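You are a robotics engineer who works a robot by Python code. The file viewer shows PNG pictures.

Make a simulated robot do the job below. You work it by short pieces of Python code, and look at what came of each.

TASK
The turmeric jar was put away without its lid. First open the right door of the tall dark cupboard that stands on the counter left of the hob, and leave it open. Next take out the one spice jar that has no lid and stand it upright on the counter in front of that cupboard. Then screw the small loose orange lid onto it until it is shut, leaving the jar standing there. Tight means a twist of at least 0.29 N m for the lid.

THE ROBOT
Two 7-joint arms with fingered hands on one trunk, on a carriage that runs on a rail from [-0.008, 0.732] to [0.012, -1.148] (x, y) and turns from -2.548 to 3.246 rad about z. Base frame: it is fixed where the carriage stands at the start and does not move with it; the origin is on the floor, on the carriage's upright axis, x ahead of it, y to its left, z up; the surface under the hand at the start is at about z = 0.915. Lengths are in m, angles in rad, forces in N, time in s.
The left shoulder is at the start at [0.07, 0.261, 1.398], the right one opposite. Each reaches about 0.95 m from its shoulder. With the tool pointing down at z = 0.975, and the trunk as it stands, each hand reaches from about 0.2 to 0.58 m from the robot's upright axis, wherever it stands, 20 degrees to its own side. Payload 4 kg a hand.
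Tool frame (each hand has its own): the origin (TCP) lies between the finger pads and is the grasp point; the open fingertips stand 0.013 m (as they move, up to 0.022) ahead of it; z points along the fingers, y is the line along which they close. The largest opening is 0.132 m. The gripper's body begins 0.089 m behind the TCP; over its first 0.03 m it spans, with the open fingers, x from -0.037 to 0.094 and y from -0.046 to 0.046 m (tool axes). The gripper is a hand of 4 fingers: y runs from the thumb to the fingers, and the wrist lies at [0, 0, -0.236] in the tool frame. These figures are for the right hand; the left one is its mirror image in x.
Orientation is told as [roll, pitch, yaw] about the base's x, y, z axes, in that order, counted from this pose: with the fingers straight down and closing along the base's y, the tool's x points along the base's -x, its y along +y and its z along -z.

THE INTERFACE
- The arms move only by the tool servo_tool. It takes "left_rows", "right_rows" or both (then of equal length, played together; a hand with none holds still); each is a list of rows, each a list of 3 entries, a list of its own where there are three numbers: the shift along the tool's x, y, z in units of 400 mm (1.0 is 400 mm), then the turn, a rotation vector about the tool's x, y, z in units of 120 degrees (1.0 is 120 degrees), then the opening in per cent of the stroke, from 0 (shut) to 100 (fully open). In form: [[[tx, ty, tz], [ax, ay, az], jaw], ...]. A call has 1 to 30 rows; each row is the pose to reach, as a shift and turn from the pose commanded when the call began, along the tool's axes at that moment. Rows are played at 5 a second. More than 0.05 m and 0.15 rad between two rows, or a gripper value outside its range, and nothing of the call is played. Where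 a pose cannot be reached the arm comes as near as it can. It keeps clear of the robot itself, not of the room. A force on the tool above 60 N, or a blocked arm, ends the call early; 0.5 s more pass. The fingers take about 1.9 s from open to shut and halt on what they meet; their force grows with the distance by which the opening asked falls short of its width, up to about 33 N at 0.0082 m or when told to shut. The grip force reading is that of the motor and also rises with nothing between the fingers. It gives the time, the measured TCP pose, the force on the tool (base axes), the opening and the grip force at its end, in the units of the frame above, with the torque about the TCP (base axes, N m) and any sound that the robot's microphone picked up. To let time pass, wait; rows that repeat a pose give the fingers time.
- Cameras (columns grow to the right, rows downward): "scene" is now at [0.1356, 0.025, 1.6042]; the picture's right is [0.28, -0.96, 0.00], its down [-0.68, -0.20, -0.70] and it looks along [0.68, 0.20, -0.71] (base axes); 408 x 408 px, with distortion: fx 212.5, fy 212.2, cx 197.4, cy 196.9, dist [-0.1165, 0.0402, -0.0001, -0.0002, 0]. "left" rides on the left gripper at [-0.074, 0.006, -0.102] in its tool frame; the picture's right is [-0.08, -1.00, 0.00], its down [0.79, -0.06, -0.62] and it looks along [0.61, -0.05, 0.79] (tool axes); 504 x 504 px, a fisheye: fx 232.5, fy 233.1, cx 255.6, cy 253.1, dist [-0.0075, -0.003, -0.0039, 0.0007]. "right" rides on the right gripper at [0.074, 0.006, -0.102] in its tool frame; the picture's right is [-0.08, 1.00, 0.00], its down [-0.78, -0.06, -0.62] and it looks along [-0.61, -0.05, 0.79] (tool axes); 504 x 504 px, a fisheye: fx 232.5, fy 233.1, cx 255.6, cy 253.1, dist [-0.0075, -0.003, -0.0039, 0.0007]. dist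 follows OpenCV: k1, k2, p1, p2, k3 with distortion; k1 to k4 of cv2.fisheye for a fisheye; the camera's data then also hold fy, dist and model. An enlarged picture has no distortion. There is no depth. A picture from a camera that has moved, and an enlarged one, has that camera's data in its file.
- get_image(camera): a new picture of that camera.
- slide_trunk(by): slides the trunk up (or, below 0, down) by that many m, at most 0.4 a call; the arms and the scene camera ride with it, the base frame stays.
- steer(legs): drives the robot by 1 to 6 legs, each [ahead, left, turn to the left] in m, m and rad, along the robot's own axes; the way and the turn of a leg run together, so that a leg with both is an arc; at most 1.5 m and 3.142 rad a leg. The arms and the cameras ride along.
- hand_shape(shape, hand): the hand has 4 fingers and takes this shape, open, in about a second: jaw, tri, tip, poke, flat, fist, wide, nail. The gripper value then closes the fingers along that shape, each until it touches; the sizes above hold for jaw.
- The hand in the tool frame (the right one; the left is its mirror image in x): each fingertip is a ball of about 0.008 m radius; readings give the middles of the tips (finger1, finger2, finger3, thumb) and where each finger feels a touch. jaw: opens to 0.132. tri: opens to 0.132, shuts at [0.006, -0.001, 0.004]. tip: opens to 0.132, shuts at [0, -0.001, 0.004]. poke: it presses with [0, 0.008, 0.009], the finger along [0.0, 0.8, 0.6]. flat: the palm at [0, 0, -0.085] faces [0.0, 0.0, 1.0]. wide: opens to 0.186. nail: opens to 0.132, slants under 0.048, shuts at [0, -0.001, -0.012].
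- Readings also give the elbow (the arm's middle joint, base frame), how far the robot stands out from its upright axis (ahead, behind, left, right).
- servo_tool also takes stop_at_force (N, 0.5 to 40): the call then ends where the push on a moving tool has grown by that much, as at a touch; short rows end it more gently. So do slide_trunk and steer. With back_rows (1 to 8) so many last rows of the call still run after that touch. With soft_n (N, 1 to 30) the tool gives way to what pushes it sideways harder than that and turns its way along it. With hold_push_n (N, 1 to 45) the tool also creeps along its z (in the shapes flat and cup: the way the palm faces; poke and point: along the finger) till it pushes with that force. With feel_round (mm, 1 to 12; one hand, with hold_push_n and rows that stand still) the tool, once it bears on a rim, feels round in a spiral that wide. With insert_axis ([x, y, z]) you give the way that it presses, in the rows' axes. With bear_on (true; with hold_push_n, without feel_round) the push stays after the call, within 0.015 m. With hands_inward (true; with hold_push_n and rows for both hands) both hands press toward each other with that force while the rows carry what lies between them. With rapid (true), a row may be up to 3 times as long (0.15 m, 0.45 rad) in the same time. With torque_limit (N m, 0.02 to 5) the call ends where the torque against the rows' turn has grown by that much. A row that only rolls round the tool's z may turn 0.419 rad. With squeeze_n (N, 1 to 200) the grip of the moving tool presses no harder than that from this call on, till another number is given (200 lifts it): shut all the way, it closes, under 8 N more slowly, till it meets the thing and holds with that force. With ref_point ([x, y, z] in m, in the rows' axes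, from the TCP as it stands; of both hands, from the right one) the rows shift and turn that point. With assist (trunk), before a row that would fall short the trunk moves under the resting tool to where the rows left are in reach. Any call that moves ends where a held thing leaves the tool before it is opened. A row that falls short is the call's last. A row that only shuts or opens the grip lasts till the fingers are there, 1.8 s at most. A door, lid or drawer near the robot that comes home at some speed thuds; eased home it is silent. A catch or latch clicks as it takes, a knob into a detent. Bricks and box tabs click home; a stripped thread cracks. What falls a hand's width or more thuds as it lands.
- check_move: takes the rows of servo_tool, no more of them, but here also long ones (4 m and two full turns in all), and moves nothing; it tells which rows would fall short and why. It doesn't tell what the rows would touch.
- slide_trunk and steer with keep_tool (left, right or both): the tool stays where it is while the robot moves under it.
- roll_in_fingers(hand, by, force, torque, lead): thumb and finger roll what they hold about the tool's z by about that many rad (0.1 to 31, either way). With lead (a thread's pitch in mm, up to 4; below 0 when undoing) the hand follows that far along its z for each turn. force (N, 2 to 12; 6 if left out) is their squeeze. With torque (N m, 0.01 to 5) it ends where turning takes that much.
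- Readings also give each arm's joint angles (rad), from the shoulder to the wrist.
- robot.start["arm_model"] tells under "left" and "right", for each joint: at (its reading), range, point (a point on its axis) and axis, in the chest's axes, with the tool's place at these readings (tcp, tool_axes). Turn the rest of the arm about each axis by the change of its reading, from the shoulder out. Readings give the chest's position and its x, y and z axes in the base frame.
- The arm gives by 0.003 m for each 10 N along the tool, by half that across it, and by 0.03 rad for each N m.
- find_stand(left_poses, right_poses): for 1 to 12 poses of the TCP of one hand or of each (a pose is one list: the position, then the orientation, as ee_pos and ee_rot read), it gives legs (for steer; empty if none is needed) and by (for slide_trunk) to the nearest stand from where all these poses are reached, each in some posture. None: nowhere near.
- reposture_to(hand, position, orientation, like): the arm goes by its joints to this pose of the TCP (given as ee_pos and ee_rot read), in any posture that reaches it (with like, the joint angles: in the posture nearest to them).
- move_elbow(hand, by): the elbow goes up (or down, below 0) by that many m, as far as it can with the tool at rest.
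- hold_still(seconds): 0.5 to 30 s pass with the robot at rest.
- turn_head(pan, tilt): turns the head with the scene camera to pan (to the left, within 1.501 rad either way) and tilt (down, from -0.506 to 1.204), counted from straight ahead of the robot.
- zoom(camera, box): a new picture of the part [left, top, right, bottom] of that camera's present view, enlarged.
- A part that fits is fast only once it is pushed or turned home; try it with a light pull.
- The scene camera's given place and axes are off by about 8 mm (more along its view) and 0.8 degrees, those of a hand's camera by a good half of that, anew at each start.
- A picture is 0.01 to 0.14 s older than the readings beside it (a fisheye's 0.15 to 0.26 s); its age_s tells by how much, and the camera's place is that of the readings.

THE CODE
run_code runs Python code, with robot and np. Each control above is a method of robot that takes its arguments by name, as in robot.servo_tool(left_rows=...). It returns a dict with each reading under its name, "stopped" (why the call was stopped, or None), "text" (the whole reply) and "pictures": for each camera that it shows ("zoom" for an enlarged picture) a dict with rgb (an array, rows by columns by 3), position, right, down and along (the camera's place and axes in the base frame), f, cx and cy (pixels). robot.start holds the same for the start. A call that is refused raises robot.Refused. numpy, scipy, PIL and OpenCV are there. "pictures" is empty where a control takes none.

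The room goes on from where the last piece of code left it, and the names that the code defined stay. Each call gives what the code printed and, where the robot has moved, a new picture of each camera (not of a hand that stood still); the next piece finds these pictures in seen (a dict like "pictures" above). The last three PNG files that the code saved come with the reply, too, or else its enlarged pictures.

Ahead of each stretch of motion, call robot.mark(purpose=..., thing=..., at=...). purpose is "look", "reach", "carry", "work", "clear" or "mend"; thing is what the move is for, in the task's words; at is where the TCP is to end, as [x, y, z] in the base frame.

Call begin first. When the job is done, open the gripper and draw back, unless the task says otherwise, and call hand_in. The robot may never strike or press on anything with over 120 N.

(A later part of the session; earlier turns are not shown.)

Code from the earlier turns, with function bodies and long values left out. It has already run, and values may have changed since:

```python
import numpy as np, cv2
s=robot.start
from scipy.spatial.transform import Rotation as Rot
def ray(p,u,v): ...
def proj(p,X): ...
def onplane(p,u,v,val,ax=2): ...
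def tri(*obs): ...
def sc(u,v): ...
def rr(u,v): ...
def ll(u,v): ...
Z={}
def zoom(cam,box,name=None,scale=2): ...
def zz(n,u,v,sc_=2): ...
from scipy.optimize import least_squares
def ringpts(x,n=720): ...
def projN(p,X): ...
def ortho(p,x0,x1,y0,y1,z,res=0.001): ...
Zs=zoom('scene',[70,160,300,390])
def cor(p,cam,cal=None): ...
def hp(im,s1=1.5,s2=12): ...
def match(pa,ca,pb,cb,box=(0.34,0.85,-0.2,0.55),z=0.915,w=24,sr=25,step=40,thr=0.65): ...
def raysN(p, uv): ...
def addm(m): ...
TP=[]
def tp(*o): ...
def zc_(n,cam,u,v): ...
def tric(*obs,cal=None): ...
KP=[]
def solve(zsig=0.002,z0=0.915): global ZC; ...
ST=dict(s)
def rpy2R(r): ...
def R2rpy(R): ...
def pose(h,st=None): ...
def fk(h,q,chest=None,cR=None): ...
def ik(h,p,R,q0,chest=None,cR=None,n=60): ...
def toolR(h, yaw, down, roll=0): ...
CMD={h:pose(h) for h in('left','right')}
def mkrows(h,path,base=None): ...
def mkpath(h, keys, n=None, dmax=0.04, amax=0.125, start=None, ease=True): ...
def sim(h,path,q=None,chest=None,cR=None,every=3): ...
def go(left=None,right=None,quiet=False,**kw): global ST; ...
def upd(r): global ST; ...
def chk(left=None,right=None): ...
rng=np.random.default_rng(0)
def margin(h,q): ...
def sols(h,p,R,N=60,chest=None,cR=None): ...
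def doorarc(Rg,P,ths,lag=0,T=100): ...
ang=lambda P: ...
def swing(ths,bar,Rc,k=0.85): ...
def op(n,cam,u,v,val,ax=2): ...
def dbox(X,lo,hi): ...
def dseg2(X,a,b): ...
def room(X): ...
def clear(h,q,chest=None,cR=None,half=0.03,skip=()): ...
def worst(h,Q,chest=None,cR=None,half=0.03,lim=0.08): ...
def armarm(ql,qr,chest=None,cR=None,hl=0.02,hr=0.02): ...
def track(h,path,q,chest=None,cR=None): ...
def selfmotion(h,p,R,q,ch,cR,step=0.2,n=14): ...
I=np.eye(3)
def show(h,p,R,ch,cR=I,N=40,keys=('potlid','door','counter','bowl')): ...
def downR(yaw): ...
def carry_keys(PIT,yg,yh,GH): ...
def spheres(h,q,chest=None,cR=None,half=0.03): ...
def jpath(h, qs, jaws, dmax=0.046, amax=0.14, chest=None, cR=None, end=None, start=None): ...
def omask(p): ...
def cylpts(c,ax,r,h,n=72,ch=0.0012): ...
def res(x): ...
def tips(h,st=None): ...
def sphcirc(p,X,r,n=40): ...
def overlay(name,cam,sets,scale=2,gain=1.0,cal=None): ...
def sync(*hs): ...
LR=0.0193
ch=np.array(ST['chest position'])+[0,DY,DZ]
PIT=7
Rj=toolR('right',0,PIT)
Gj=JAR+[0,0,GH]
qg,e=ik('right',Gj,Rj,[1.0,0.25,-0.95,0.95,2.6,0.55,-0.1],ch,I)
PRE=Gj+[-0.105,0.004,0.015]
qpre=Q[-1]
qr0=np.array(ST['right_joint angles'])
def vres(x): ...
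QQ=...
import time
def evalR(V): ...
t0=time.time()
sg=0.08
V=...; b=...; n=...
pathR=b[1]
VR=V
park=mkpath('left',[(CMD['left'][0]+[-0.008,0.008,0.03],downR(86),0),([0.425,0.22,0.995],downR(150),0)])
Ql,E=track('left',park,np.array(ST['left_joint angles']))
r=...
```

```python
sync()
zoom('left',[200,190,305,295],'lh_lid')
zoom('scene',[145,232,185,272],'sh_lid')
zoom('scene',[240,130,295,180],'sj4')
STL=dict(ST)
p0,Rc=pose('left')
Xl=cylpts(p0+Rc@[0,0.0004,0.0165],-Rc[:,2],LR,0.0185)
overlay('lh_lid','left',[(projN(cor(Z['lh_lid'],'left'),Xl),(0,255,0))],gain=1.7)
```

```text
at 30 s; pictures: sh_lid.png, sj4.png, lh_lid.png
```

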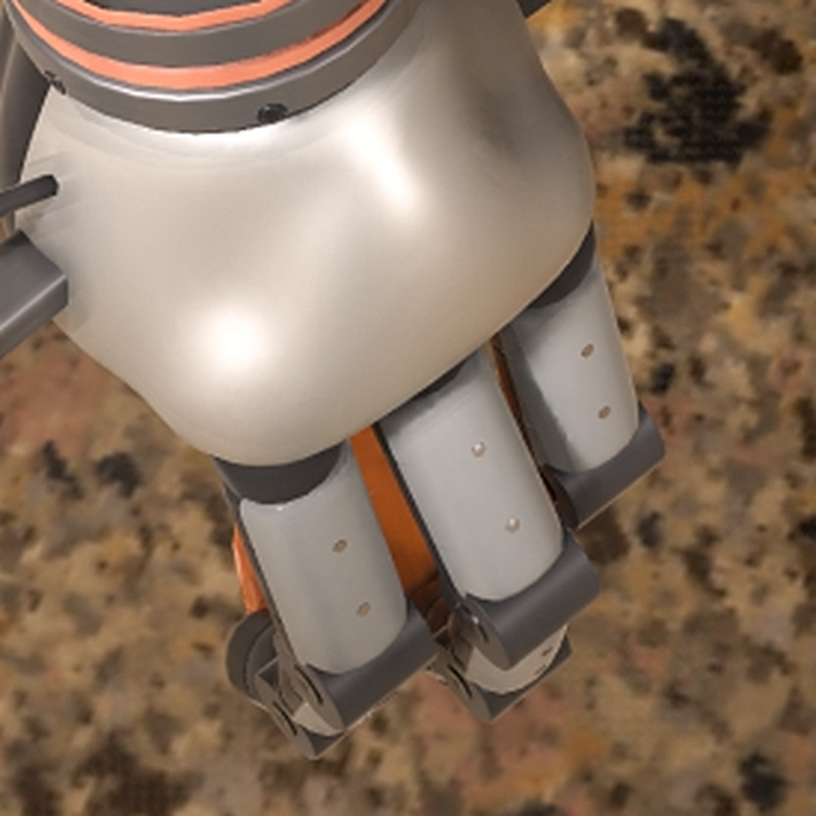

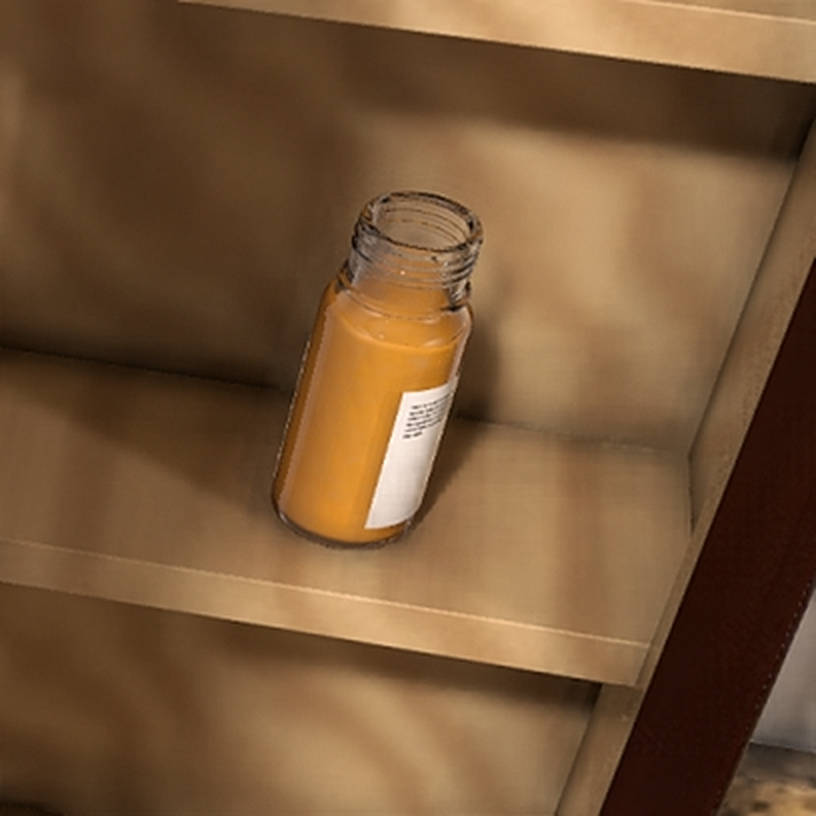

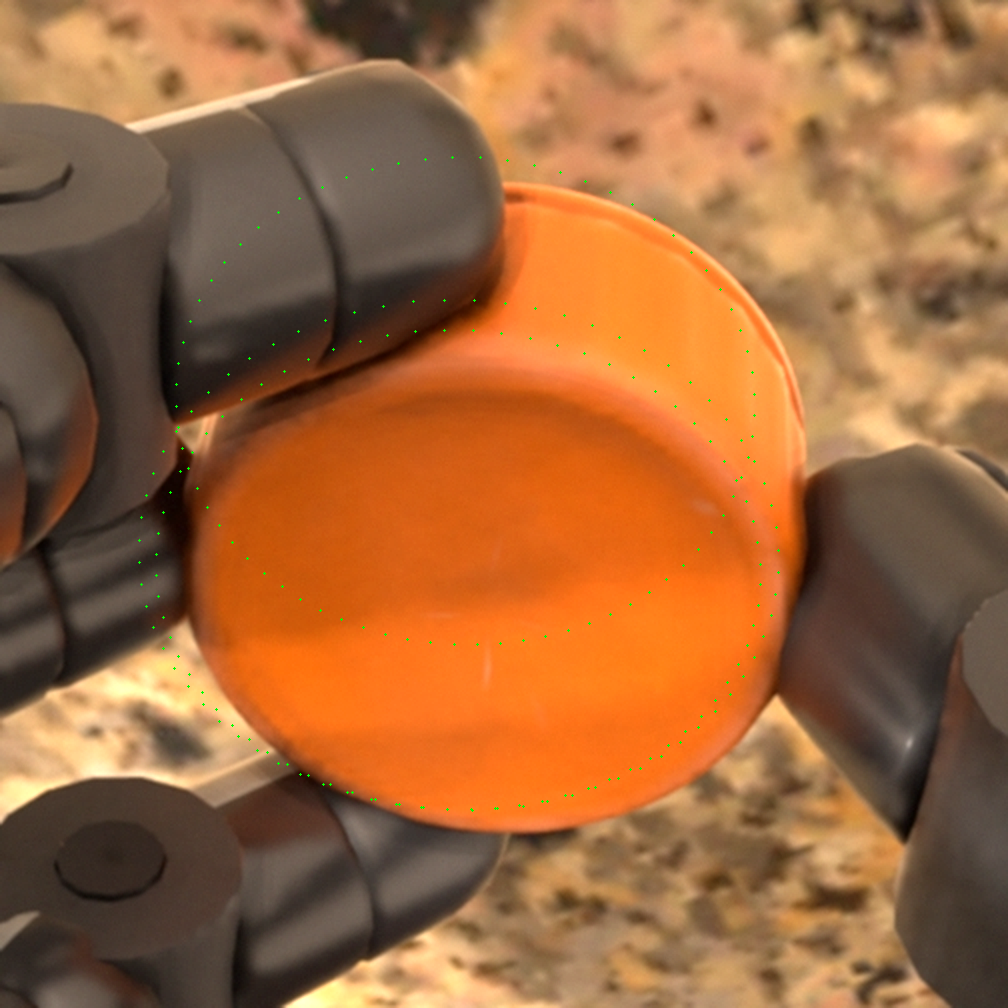

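```python
sync()
print(tric(zc_('sj2','scene',420,218),zc_('rj','right',398,937),zc_('sj4','scene',421,221)))
qr0=np.array(ST['right_joint angles'])
pathR=jpath('right',[qr0,*VR,qpre],[100,70,58,55],end=(PRE,Rj),start=CMD['right'])
Q,E=track('right',pathR,qr0)
print(len(pathR),E,Q[-1].round(2),abs(np.diff(Q,axis=0)).max(),worst('right',Q,half=0.036),min(armarm(ST['left_joint angles'],q,hr=0.04) for q in Q))
c=robot.check_move(right_rows=mkrows('right',pathR));print(c['text'])
if 'every row is in reach' in c['text'] and E<1e-3 and worst('right',Q,half=0.036)['potlid'][0]>0.02:
    robot.mark(purpose='reach',thing='turmeric jar without a lid',at=list(map(float,Gj)))
    r=go(right=pathR)
```

```text
(array([0.9239, 0.0217, 1.2377]), [0.0006, 0.0009, 0.0007])
26 3.560760772835257e-05 [ 0.92  0.21 -1.01  1.37  2.72  0.96 -0.32] 0.1646202413384371 {'door': (0.063, 'thumb', 23), 'potlid': (0.029, 'palm', 25), 'frameR': (0.048, 'fing', 24), 'shelf2': (0.052, 'fing', 22), 'cupL': (0.075, 'thumb', 25), 'shelf': (0.065, 'fing', 25)} (0.22, 'palm', 'wrist')
right hand would fall short: row 26 (row 26: joint 5 at its end (1 is at the shoulder); short by 0.022 m and 6.004 rad; another posture of the arm reaches the last pose; with assist the robot looks for a place from which the rows are in reach)
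right fingertips at the last pose, as now bent (base frame): [[0.83, -0.051, 1.21], [0.828, -0.051, 1.187], [0.825, -0.051, 1.165], [0.827, 0.098, 1.188]]
at 30 s; pictures: scene
```

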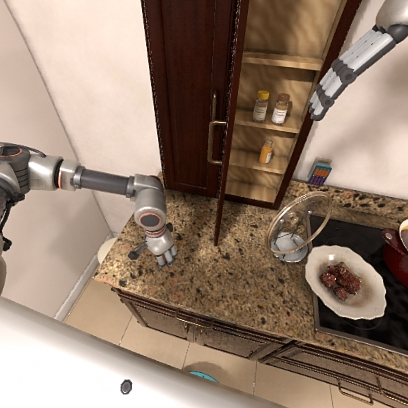

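```python
def mkrows(h,path,base=None):
    p0,Rc=base or CMD[h];rows=[];last=np.zeros(3)
    for p,R,j in path:
        v=Rot.from_matrix(Rc.T@R).as_rotvec();a=np.linalg.norm(v)
        if a>1e-6:
            v=min([v/a*(a+2*np.pi*k) for k in(-1,0,1)],key=lambda w:np.linalg.norm(w-last))
        last=v
        rows.append([list(map(float,Rc.T@(p-p0)/0.4)),list(map(float,v/np.radians(120))),float(j)])
    return rows
rows=mkrows('right',pathR);V_=np.array([r[1] for r in rows])*np.radians(120)
print(np.linalg.norm(np.diff(V_,axis=0),axis=1).round(3),V_[-3:])
c=robot.check_move(right_rows=rows);print(c['text'])
if 'every row is in reach' in c['text']:
    robot.mark(purpose='reach',thing='turmeric jar without a lid',at=list(map(float,Gj)))
    r=go(right=pathR)
```

```text
[0.14  0.14  0.14  0.14  0.14  0.14  0.14  0.141 0.141 0.141 0.14  0.14
 0.14  0.14  0.141 0.142 0.144 0.147 0.153 0.162 0.173 0.183 0.193 0.2
 0.102] [[-2.1888  0.1593  2.1203]
 [-2.1227  0.0592  2.2798]
 [-2.0823  0.0047  2.3559]]
every row is in reach
right fingertips at the last pose, as now bent (base frame): [[0.83, -0.051, 1.21], [0.828, -0.051, 1.187], [0.825, -0.051, 1.165], [0.827, 0.098, 1.188]]
right off goal 0.0037 0.006
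t: 36.3
left_ee_pos: [0.4237, 0.2893, 1.0453]
left_ee_rot: [0.003, -0.004, 2.612]
left_force: [-0.4, 0.3, -0.7]
left_wrist_torque: [0.0, 0.02, -0.03]
left_opening: 0.0244
left_finger_force: 32.8
left_shape: jaw
left_fingertips: [[-0.0225, 0.0085, 0.0045], [-0.0009, 0.0253, 0.0046], [0.0236, 0.0055, 0.0032], [0.0001, -0.0255, 0.0021]]
left_touch: [[-0.0186, 0.0056, 0.0044], [-0.0001, 0.0187, 0.0042], [0.0185, 0.0037, 0.0091], [-0.0009, -0.0208, 0.0001]]
left_joint angles: [1.459, 0.829, -1.915, 1.948, -1.805, 1.208, 2.217]
left_elbow: [0.3406, 0.5861, 1.4053]
right_ee_pos: [0.823, 0.0232, 1.1882]
right_ee_rot: [-0.047, 1.446, 3.094]
right_force: [-0.2, -0.5, 0.3]
right_wrist_torque: [-0.02, -0.05, 0.0]
right_opening: 0.0734
right_finger_force: 0.0
right_shape: jaw
right_fingertips: [[0.0235, 0.044, 0.0049], [0.0004, 0.0436, 0.0051], [-0.0233, 0.0442, 0.0051], [-0.0001, -0.0461, 0.0037]]
right_joint angles: [0.972, 0.223, -1.096, 1.356, 2.752, 0.979, -0.258]
right_elbow: [0.3845, -0.2465, 1.2551]
right joints allow a turn about the tool's z of: [2.618, -2.967]
trunk travel left (down, up): [-0.924, 0.016]
robot x, y, heading: [0.0001, 0.072, 0.002]
stands out: [0.844, 0.218, 0.873, 1.429]
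chest position: [-0.0007, 0.071, 1.4457]
chest axes: [[1.0, -0.0004, 0.0], [0.0004, 1.0, 0.0], [0.0, 0.0, 1.0]]
head pan, tilt: [0.284, 0.789]
at 36 s; pictures: scene, right, left
```

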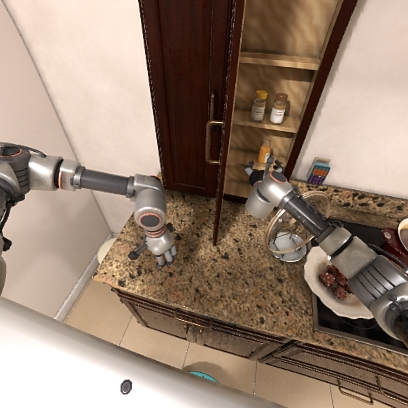

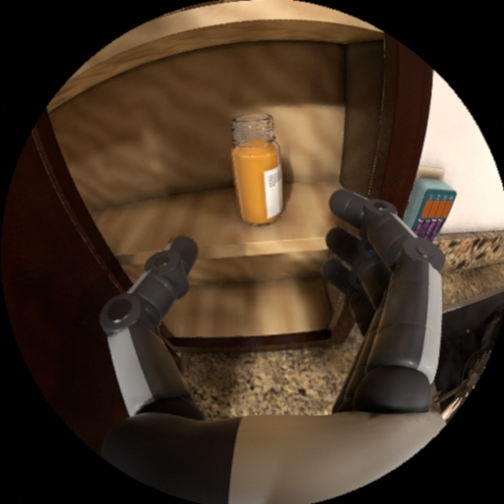

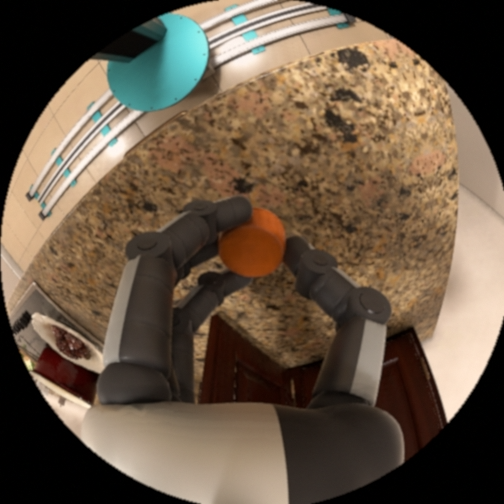

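```python
sync()
zoom('right',[195,105,325,235],'rj2')
zoom('right',[150,170,400,330],'rt')
zoom('left',[200,190,305,295],'lh_lid2')
p0,Rc=pose('left')
overlay('lh_lid2','left',[(projN(cor(Z['lh_lid2'],'left'),cylpts(p0+Rc@[0,0.0004,0.0165],-Rc[:,2],LR,0.0185)),(0,255,0))],gain=1.7)
overlay('rt','right',[(sphcirc(cor(Z['rt'],'right'),X,0.008),(0,255,0)) for X in tips('right')],gain=1.6)
pj=cor(Z['rj2'],'right');JAR=np.array([0.9245,0.022,1.133]);ez=np.array([0,0,1.])
overlay('rj2','right',[(projN(pj,cylpts(JAR,ez,0.0205,0.078)),(0,255,0)),(projN(pj,cylpts(JAR+0.09*ez,ez,0.0165,0.0145)),(0,255,255))])
```

```text
at 36 s; pictures: lh_lid2.png, rt.png, rj2.png
```

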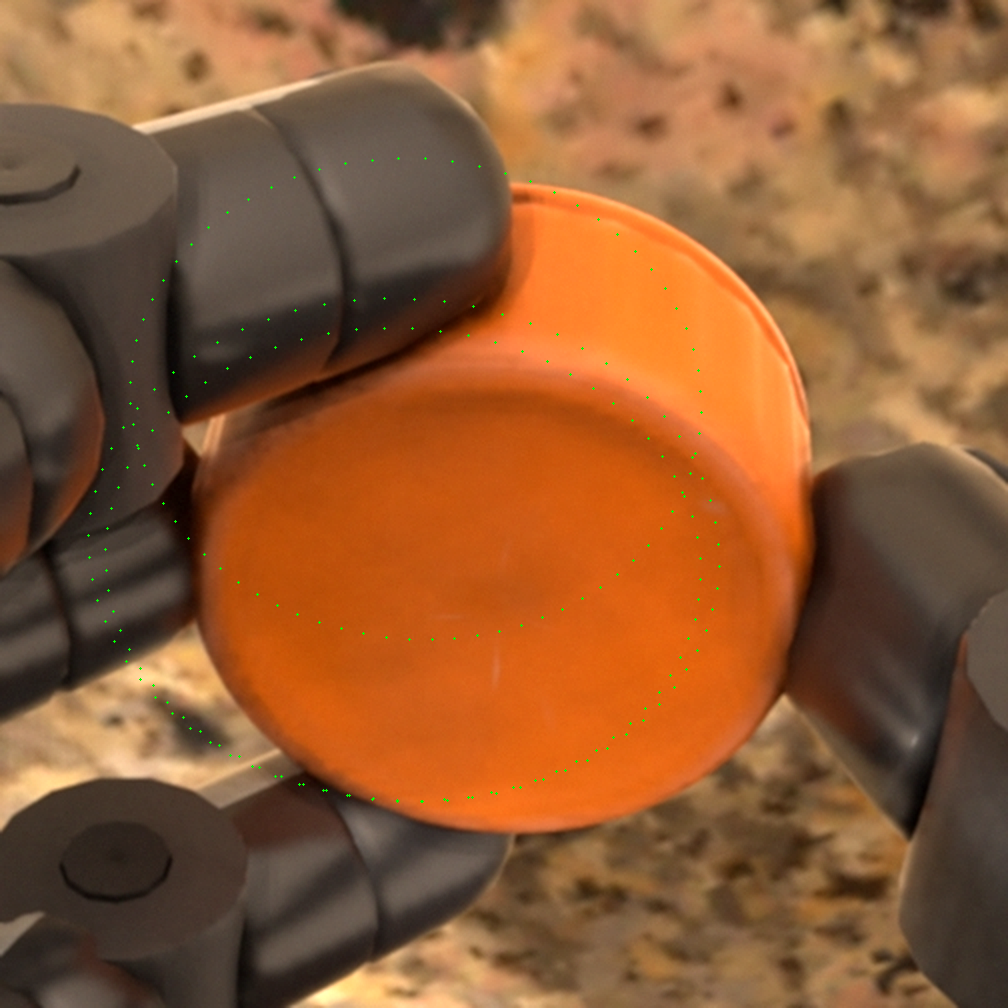

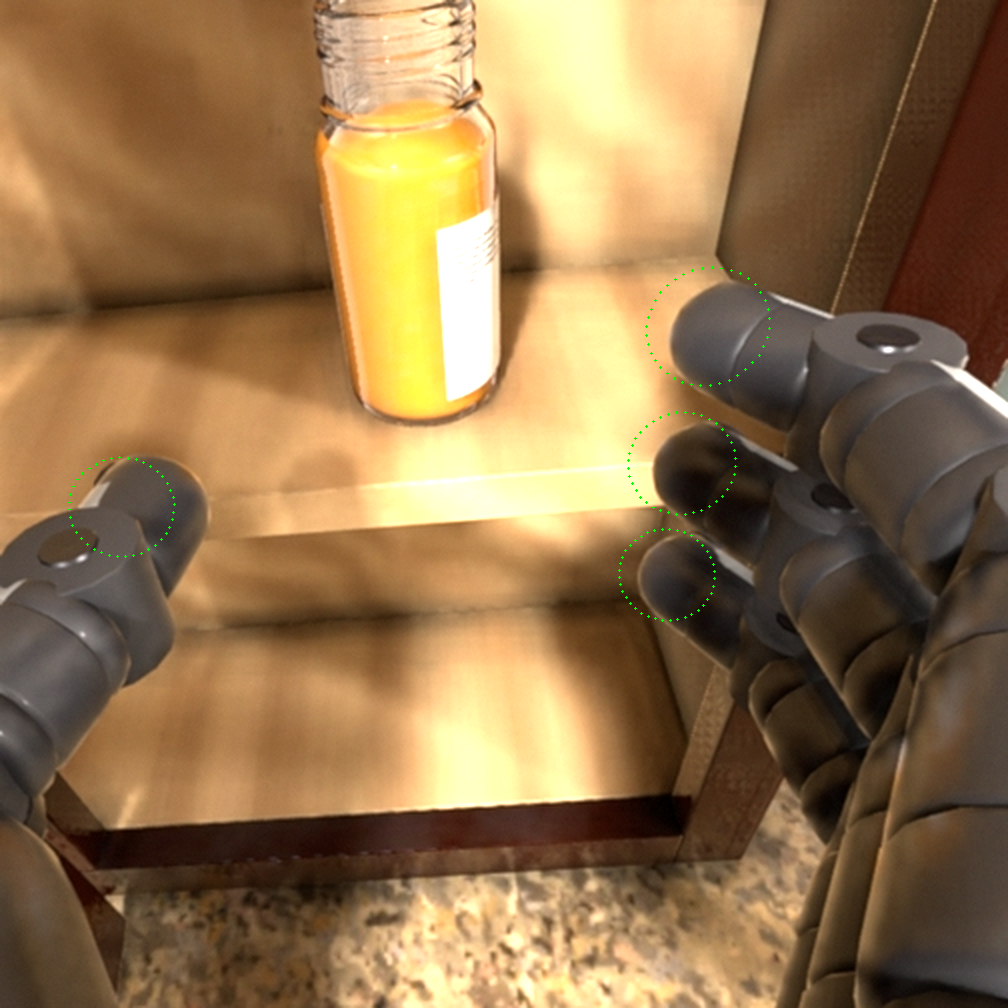

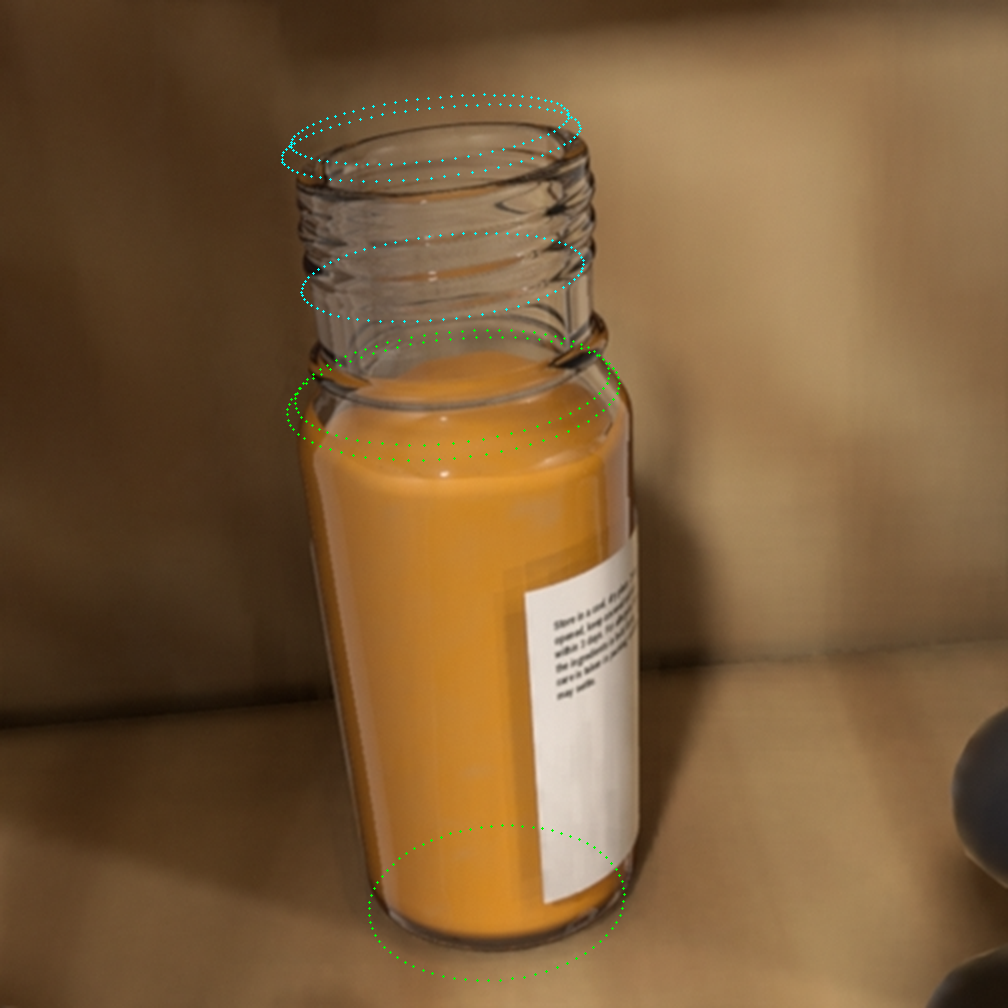

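```python
def camM(p):
    M=np.stack([p['right'],p['down'],p['along']],1);u,_,vt=np.linalg.svd(M);return u@vt
MOUNT={}
for h in('left','right'):
    p,R=pose(h,s);c=s['pictures'][h];MOUNT[h]=(R.T@(c['position']-p),R.T@camM(c));print(h,MOUNT[h][0],MOUNT[h][1].T)
def toolfrom(pic,h):
    R=camM(pic)@MOUNT[h][1].T;return pic['position']-R@MOUNT[h][0],R
g=robot.get_image(camera='right');print(list(g.keys()))
print(toolfrom(Z['rt'],'right')[0],toolfrom(g['pictures']['right'],'right')[0],pose('right')[0])
print(toolfrom(Z['lh_lid2'],'left')[0],pose('left')[0],toolfrom(Z['lh_lid'],'left')[0],pose('left',STL)[0])
pt,Rt=toolfrom(Z['rt'],'right');TT=pt+np.array(ST['right_fingertips'])@Rt.T
overlay('rt','right',[(sphcirc(cor(Z['rt'],'right'),X,0.008),(0,255,0)) for X in TT]+[(sphcirc(Z['rt'],X,0.008),(255,0,0)) for X in TT],gain=1.6)
```

```text
left [-0.0732  0.0052 -0.1023] [[-0.0788 -0.9969 -0.002 ]
 [ 0.7855 -0.0609 -0.6158]
 [ 0.6138 -0.0501  0.7879]]
right [ 0.0748  0.0041 -0.1036] [[-0.0784  0.9969  0.0013]
 [-0.7861 -0.0611 -0.6151]
 [-0.6132 -0.0493  0.7884]]
['stopped', 'text', 'taken', 'pictures']
[0.8251 0.0196 1.1866] [0.8251 0.0196 1.1866] [0.823  0.0232 1.1882]
[0.4246 0.2924 1.0462] [0.4237 0.2893 1.0453] [0.4238 0.2946 1.0431] [0.4235 0.295  1.0441]
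at 36 s; pictures: rt.png
```

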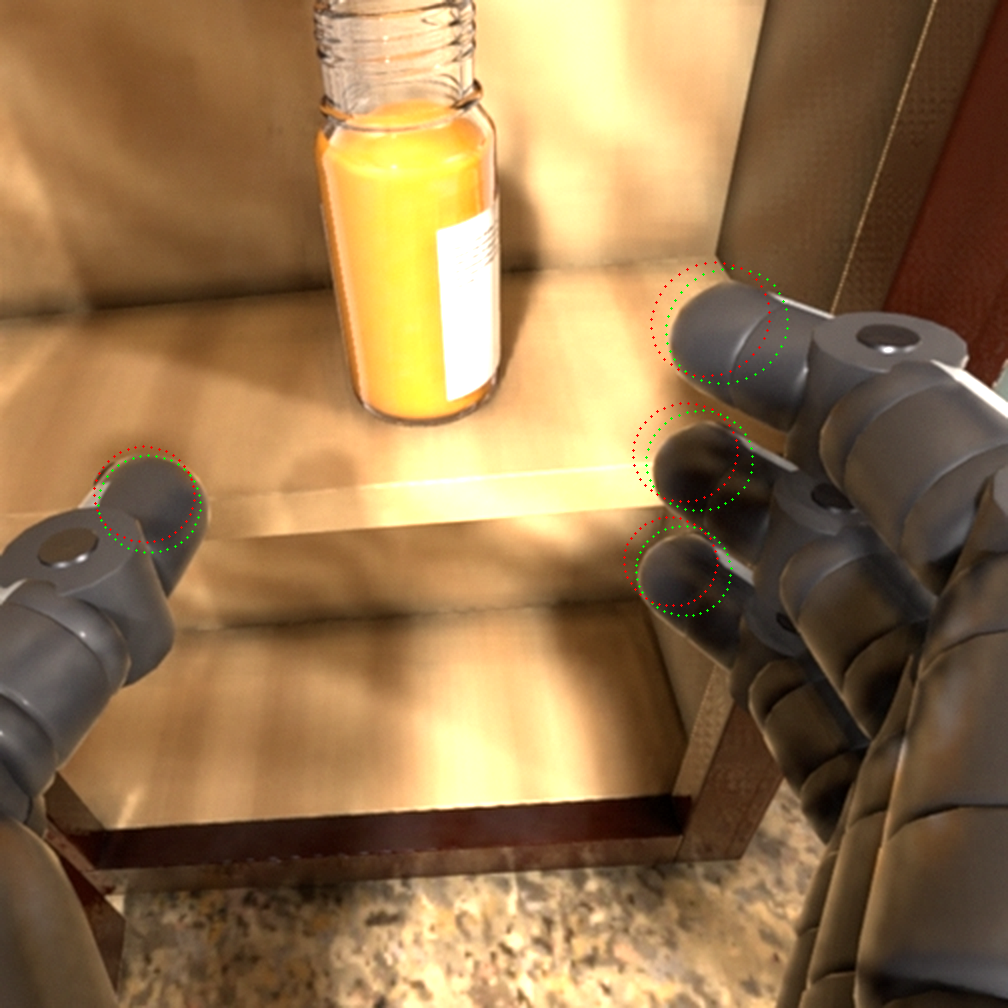

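```python
M=(MOUNT['right'][1]+np.diag([-1,1,1])@MOUNT['left'][1]@np.diag([-1,1,1]))/2
u,_,vt=np.linalg.svd(M);M=u@vt
MOUNT={'right':(np.array([0.074,0.006,-0.102]),M),'left':(np.array([-0.074,0.006,-0.102]),np.diag([-1,1,1])@M@np.diag([-1,1,1]))}
KP.clear()
pt,Rt=toolfrom(Z['rt'],'right')
for X,(u,v) in zip([[0.023,0.0439,0.005],[0,0.0439,0.005],[-0.023,0.0439,0.005],[0,-0.0459,0.004]],[(730,332),(707,467),(688,576),(154,505)]):
    KP.append((*zc_('rt','right',u,v),pt+Rt@X,0.0006))
pt,Rt=toolfrom(Z['lt1'],'left')
for n,X,(u,v) in zip(['lt1']*3+['lt2'],[[-0.023,0.0403,0.005],[0,0.0403,0.005],[0.023,0.0403,0.005],[0,-0.0423,0.004]],[(497,297),(533,582),(560,814),(415,460)]):
    KP.append((*zc_(n,'left',u,v),pt+Rt@X,0.0006))
tp(zc_('sj2','scene',410,362),zc_('rj','right',365,825),zc_('sj4','scene',402,393),zc_('rj2','right',525,592))
tp(zc_('sj2','scene',387,478),zc_('rj','right',341,743),zc_('sj4','scene',365,528),zc_('rj2','right',545,903))
tp(zc_('sj2','scene',420,218),zc_('rj','right',398,937),zc_('sj4','scene',421,221),zc_('rj2','right',444,160))
addm(match(Zs,'scene',Z['rt'],'right',box=(0.72,0.86,-0.1,0.15),step=12,w=16,sr=12))
solve()
for o in TP[-3:]: print(tric(*o))
for p,c,u,v,X,sg in KP: print(c,((proj(cor(p,c),X)-[u,v])*np.linalg.norm(X-p['position'])/p['f']*1000).round(1),end=';')
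# jar silhouette fit
sil=[('rj2','right',[(303,470),(323,620),(345,750),(366,870),(634,440),(638,600),(639,820)]),
     ('sj4','scene',[(318,320),(295,400),(274,490),(470,330),(445,430),(422,505)]),
     ('sj2','scene',[(341,310),(329,390),(317,455),(465,320),(450,390),(433,465)])]
def res(x):
    r=[]
    for n,c,L_ in sil:
        for u,v in L_:
            p,u,v=zz(n,u,v);o,d=ray(cor(p,c),u,v);nn=np.cross(d,ez);nn/=np.linalg.norm(nn)
            r.append(abs((np.r_[x[:2],0]-o)@nn)-x[2])
    return np.array(r)*1000
mouth=tric(*TP[-1])[0]
f=least_squares(lambda x:np.r_[res(x),(x[0]-mouth[0])*1000],[0.9245,0.021,0.02],x_scale=0.001);print('\n',f.x,f.fun.round(1))
JXY=f.x[:2];JR=f.x[2]
print('base',op('rj2','right',500,950,JXY[0]-JR+0.002,0),op('sj4','scene',338,548,JXY[0]-JR+0.002,0))
for x in(0.885,0.89,0.895): print('shelf edge',x,op('rt','right',450,478,x,0),op('sj4','scene',330,592,x,0))
```

```text
scene right 4
{'scene': array([ 0.0064, -0.0032, -0.0199,  0.0019,  0.0056, -0.0035]), 'right': array([-0.0036, -0.0017,  0.0031,  0.0023,  0.0008,  0.0018]), 'left': array([ 0.0027, -0.0032, -0.0041, -0.0014,  0.005 , -0.001 ])} 0.9133891228549461 rms 0.4213201361288782 0.08237800345263258
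(array([0.905 , 0.0156, 1.1932]), [0.0007, 0.0009, 0.001, 0.0009])
(array([0.9026, 0.0153, 1.148 ]), [0.0011, 0.0013, 0.0011, 0.0009])
(array([0.9282, 0.0218, 1.2341]), [0.0002, 0.0006, 0.0013, 0.0009])
right [ 0.2 -0.1];right [-0.1  0. ];right [-0.3 -0.1];right [-1.3  0.4];left [-0.4 -0.4];left [ 0.1 -0.2];left [ 0.7 -0.3];left [-0.2 -0. ];
 [0.9272 0.0211 0.0215] [ 1.   1.6  1.4  1.1 -1.8 -1.3 -1.1 -1.5 -1.  -1.7  0.3  1.8  1.7  0.3
 -0.6 -0.6  0.   0.2  0.1 -1. ]
base [0.9077 0.0233 1.1364] [0.9077 0.0197 1.1356]
shelf edge 0.885 [0.885  0.0173 1.1368] [0.885  0.0205 1.1354]
shelf edge 0.89 [0.89   0.0172 1.1322] [0.89   0.0201 1.1319]
shelf edge 0.895 [0.895  0.0171 1.1276] [0.895  0.0196 1.1284]
at 36 s; pictures: none, as the robot has not moved
```

```python
pr_=g['pictures']['right'];pc=cor(pr_,'right');pt,Rt=toolfrom(pr_,'right')
def intool(pc,pt,Rt,u,v,val,ax):
    o,d=ray(pc,u,v);o=Rt.T@(o-pt);d=Rt.T@d;return o+d*(val-o[ax])/d[ax]
print('knuckle',intool(pc,pt,Rt,428,254,0.033,0),intool(pc,pt,Rt,445,254,0.033,0),'thumb',intool(pc,pt,Rt,121,311,0.010,0),intool(pc,pt,Rt,99,315,0.010,0))
print('frame edge',op('rt','right',880,185,0.868,0),op('rt','right',700,770,0.868,0))
JAR=np.array([0.927,0.0224,1.132]);GH=0.044
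Rj=toolR('right',-1.5,PIT);Gj=JAR+[0,0,GH]-0.0035*Rj[:,2]+0.001*Rj[:,1]
pm,Rm=toolfrom(pr_,'right');print(pm,pose('right')[0]);CMD['right']=((pm+pose('right')[0])/2,Rm)
pin=mkpath('right',[(Gj+[-0.05,0.002,0.004],Rj,48),(Gj,Rj,48)],n=7)
Q,E=track('right',pin,np.array(ST['right_joint angles']));print(Q[-1].round(2),E,worst('right',Q,half=0.032));qg=Q[-1]
SPOT=np.array([0.44,0.09,0.9145])
def outpath(G,R,yh=35,zend=0.012):
    y0=-1.5;ry=lambda y:Rot.from_euler('z',y-y0,degrees=True).as_matrix()@R
    return [(G+[-0.012,0.001,0.011],R,0),(G+[-0.12,0.012,0.03],R,0),([0.65,0.044,1.232],ry(3),0),([0.515,0.055,1.19],ry(yh*.5),0),([0.448,0.083,1.07],ry(yh-4),0),(SPOT+[0,0,GH+zend]-0.0035*ry(yh)[:,2],ry(yh),0)]
for yh in(25,35,45):
    po=mkpath('right',outpath(Gj,Rj,yh),start=(Gj,Rj,0),dmax=0.033);Q,E=track('right',po,qg)
    print(yh,len(po),Q[-1].round(2),'e %.3f maxq5 %.2f'%(E,Q[:,4].max()),worst('right',Q,half=0.022),min(armarm(ST['left_joint angles'],q,hr=0.022) for q in Q))
    qs,e=ik('left',SPOT+[0,0,0.104],downR(170),ST['left_joint angles']);print('  ',qs.round(2),clear('left',qs,half=0.02)['door'],[armarm(qs-np.eye(7)[6]*a,Q[-1],hr=0.022) for a in(0,0.8,1.6,2.4,3.2,4,4.8,5.6)])
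```

```text
knuckle [ 0.033  0.054 -0.052] [ 0.033   0.0617 -0.0528] thumb [ 0.01   -0.0575 -0.0488] [ 0.01   -0.0687 -0.0517]
frame edge [ 0.868  -0.0576  1.212 ] [ 0.868  -0.0646  1.0048]
[0.8237 0.0215 1.1876] [0.823  0.0232 1.1882]
[ 1.13 -0.05 -1.04  0.66  2.6   0.63 -0.1 ] 5.6267603280270054e-05 {'potlid': (0.027, 'wrist', 1), 'door': (0.068, 'wrist', 0), 'frameR': (0.011, 'fing', 6), 'cupL': (0.073, 'thumb', 2), 'shelf': (0.014, 'fing', 6), 'shelf2': (0.058, 'cam', 6)}
25 23 [ 0.45  0.46 -1.64  1.92  2.08  1.13  0.08] e 0.000 maxq5 2.78 {'potlid': (0.029, 'fing', 8), 'door': (0.033, 'thumb', 9), 'frameR': (0.017, 'fing', 0), 'cupL': (0.074, 'thumb', 2), 'shelf': (0.025, 'fing', 0), 'shelf2': (0.064, 'cam', 0), 'counter': (0.024, 'fing', 22)} (0.094, 'fing', 'thumb')
   [ 1.34  0.28 -1.82  1.63 -1.82  1.28  2.81] (0.035, 'fore') [(0.005, 'fing', 'fing'), (0.007, 'fing', 'fing'), (0.014, 'thumb', 'fing'), (0.004, 'thumb', 'fing'), (0.009, 'thumb', 'fing'), (0.018, 'fing', 'fing'), (0.005, 'fing', 'fing'), (0.004, 'fing', 'fing')]
35 23 [ 0.46  0.54 -1.59  1.95  2.05  0.89  0.11] e 0.000 maxq5 2.78 {'potlid': (0.029, 'fing', 8), 'door': (0.033, 'thumb', 9), 'frameR': (0.017, 'fing', 0), 'cupL': (0.074, 'thumb', 2), 'shelf': (0.025, 'fing', 0), 'shelf2': (0.064, 'cam', 0), 'counter': (0.024, 'fing', 22)} (0.1, 'fing', 'thumb')
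   [ 1.34  0.28 -1.82  1.63 -1.82  1.28  2.81] (0.035, 'fore') [(0.004, 'fing', 'fing'), (0.011, 'fing', 'fing'), (0.011, 'thumb', 'fing'), (0.005, 'thumb', 'fing'), (0.012, 'thumb', 'fing'), (0.014, 'fing', 'fing'), (0.006, 'fing', 'fing'), (0.006, 'fing', 'fing')]
45 23 [ 0.43  0.61 -1.51  1.94  1.99  0.63  0.16] e 0.000 maxq5 2.78 {'potlid': (0.029, 'fing', 8), 'door': (0.033, 'thumb', 9), 'frameR': (0.017, 'fing', 0), 'cupL': (0.074, 'thumb', 2), 'shelf': (0.025, 'fing', 0), 'shelf2': (0.064, 'cam', 0), 'counter': (0.024, 'fing', 22)} (0.106, 'fing', 'thumb')
   [ 1.34  0.28 -1.82  1.63 -1.82  1.28  2.81] (0.035, 'fore') [(0.002, 'fing', 'fing'), (0.016, 'fing', 'fing'), (0.008, 'thumb', 'fing'), (0.007, 'thumb', 'fing'), (0.015, 'thumb', 'fing'), (0.011, 'fing', 'fing'), (0.003, 'fing', 'fing'), (0.006, 'fing', 'fing')]
at 36 s; pictures: none, as the robot has not moved
```

```python
GH=0.043
Gj=JAR+[0,0,GH]-0.0035*Rj[:,2]+0.001*Rj[:,1]
pin=mkpath('right',[(Gj+[-0.05,0.002,0.004],Rj,48),(Gj,Rj,48)],n=8)
r=go(right=pin)
print(Gj)
zoom('right',[190,130,350,310],'rj3')
pj=cor(Z['rj3'],'right');print(toolfrom(Z['rj3'],'right')[0])
overlay('rj3','right',[(projN(pj,cylpts(JAR+0.002*ez,ez,0.0215,0.072)),(0,255,0)),(projN(pj,cylpts(JAR+0.088*ez,ez,0.0168,0.0142)),(0,255,255))])
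```

```text
right off goal 0.0010 0.005
t: 38.5
left_ee_pos: [0.4237, 0.289, 1.0454]
left_ee_rot: [0.003, -0.004, 2.612]
left_force: [-0.1, 0.5, 0.5]
left_wrist_torque: [0.0, -0.02, 0.0]
left_opening: 0.0243
left_finger_force: 33.2
left_shape: jaw
left_fingertips: [[-0.0229, 0.0085, 0.0047], [0.0003, 0.0241, 0.0028], [0.0236, 0.0055, 0.0032], [0.0002, -0.0256, 0.0031]]
left_touch: [[-0.0191, 0.0055, 0.0044], [0.0011, 0.0183, 0.0028], [0.0191, 0.0032, 0.0091], [-0.0011, -0.0211, 0.0033]]
left_joint angles: [1.459, 0.829, -1.915, 1.948, -1.805, 1.208, 2.217]
left_elbow: [0.3406, 0.5861, 1.4053]
right_ee_pos: [0.9234, 0.0218, 1.1764]
right_ee_rot: [-0.006, 1.452, 3.113]
right_force: [-0.6, -0.6, 0.1]
right_wrist_torque: [0.01, 0.01, 0.02]
right_opening: 0.0634
right_finger_force: 0.1
right_shape: jaw
right_fingertips: [[0.0229, 0.04, 0.005], [-0.0002, 0.0404, 0.004], [-0.0235, 0.0404, 0.0052], [0.0002, -0.0407, 0.0036]]
right_joint angles: [1.119, -0.052, -1.002, 0.663, 2.571, 0.621, -0.11]
right_elbow: [0.4122, -0.1432, 1.2997]
right joints allow a turn about the tool's z of: [3.316, -3.142]
trunk travel left (down, up): [-0.924, 0.016]
robot x, y, heading: [0.0001, 0.072, 0.002]
stands out: [0.943, 0.219, 0.873, 1.43]
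chest position: [-0.0007, 0.0707, 1.4457]
chest axes: [[1.0, -0.0004, 0.0001], [0.0004, 1.0, 0.0002], [-0.0001, -0.0002, 1.0]]
head pan, tilt: [0.284, 0.789]
[0.9235 0.0215 1.1754]
[0.924  0.0206 1.1771]
at 38 s; pictures: scene, right, rj3.png
```

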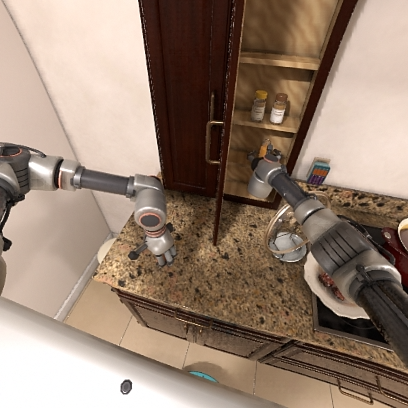

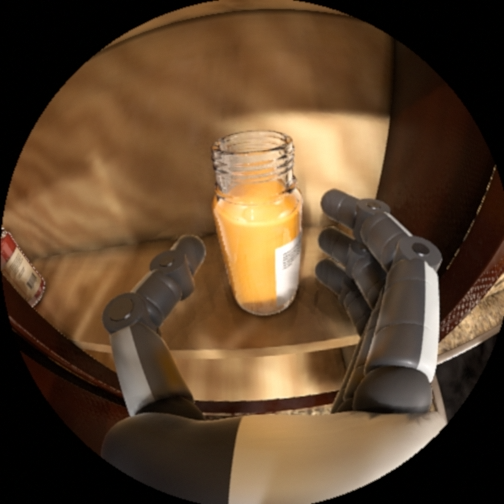

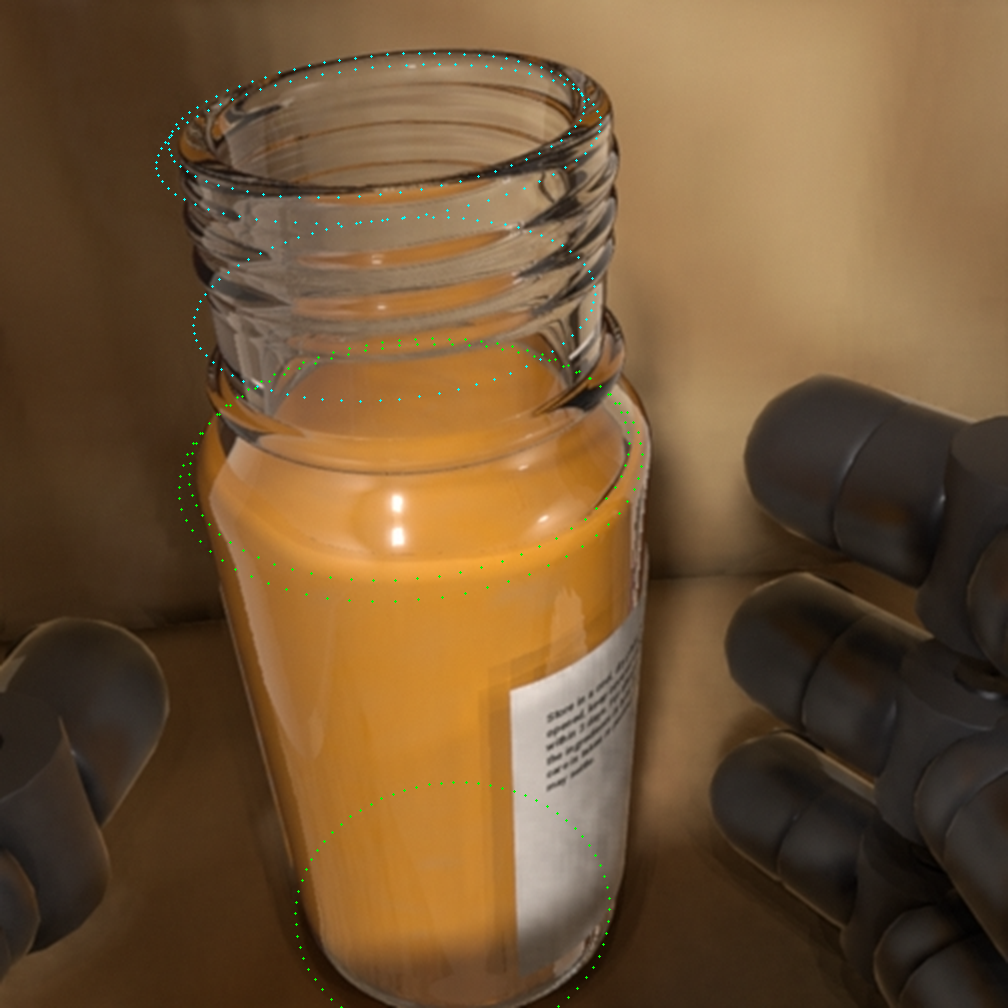

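```python
pm,Rm=toolfrom(Z['rj3'],'right');CMD['right']=((pm+pose('right')[0])/2,Rm)
p0,Rc=CMD['right'];g_=p0+[0.0008,-0.0008,-0.0005]
r=go(right=[(g_,Rc,38)]+[(g_,Rc,0)]*6)
zoom('right',[190,120,380,320],'rj4')
zoom('right',[0,215,75,315],'rother')
```

```text
right off goal 0.0027 0.003
t: 41.4
left_ee_pos: [0.4238, 0.2893, 1.0452]
left_ee_rot: [0.003, -0.004, 2.612]
left_force: [-1.4, 0.3, 0.4]
left_mean force: [0.09, 0.04, 0.04]
left_wrist_torque: [0.02, 0.01, -0.01]
left_opening: 0.0239
left_finger_force: 33.1
left_shape: jaw
left_fingertips: [[-0.0229, 0.0085, 0.0047], [0.0003, 0.0241, 0.0028], [0.0236, 0.0055, 0.0032], [0.0002, -0.0256, 0.0031]]
left_touch: [[-0.0187, 0.006, 0.0047], [0.0011, 0.0188, 0.0028], [0.0189, 0.0025, 0.0089], [-0.0008, -0.0202, 0.0034]]
left_joint angles: [1.459, 0.829, -1.915, 1.948, -1.805, 1.208, 2.217]
left_elbow: [0.3406, 0.5861, 1.4053]
right_ee_pos: [0.9245, 0.023, 1.1755]
right_ee_rot: [-0.007, 1.452, 3.112]
right_force: [-0.2, 0.7, 0.6]
right_mean force: [0.53, 0.25, 0.06]
right_wrist_torque: [-0.01, 0.02, 0.0]
right_opening: 0.0381
right_finger_force: 32.4
right_shape: jaw
right_fingertips: [[0.0228, 0.0253, 0.005], [-0.0005, 0.0258, 0.0053], [-0.0229, 0.0256, 0.0049], [-0.0005, -0.0282, 0.0029]]
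right_touch: [[0.0236, 0.02, 0.0037], [-0.0003, 0.0196, 0.0035], [-0.0231, 0.0207, 0.004], [-0.0001, -0.0222, 0.0031]]
right_joint angles: [1.124, -0.059, -0.998, 0.646, 2.564, 0.613, -0.103]
right_elbow: [0.4115, -0.1402, 1.3012]
right joints allow a turn about the tool's z of: [3.316, -3.142]
trunk travel left (down, up): [-0.924, 0.016]
robot x, y, heading: [0.0001, 0.072, 0.002]
stands out: [0.945, 0.218, 0.873, 1.429]
chest position: [-0.0006, 0.0711, 1.4457]
chest axes: [[1.0, -0.0004, -0.0001], [0.0004, 1.0, -0.0001], [0.0001, 0.0001, 1.0]]
head pan, tilt: [0.284, 0.789]
at 41 s; pictures: scene, right, rj4.png, rother.png
```

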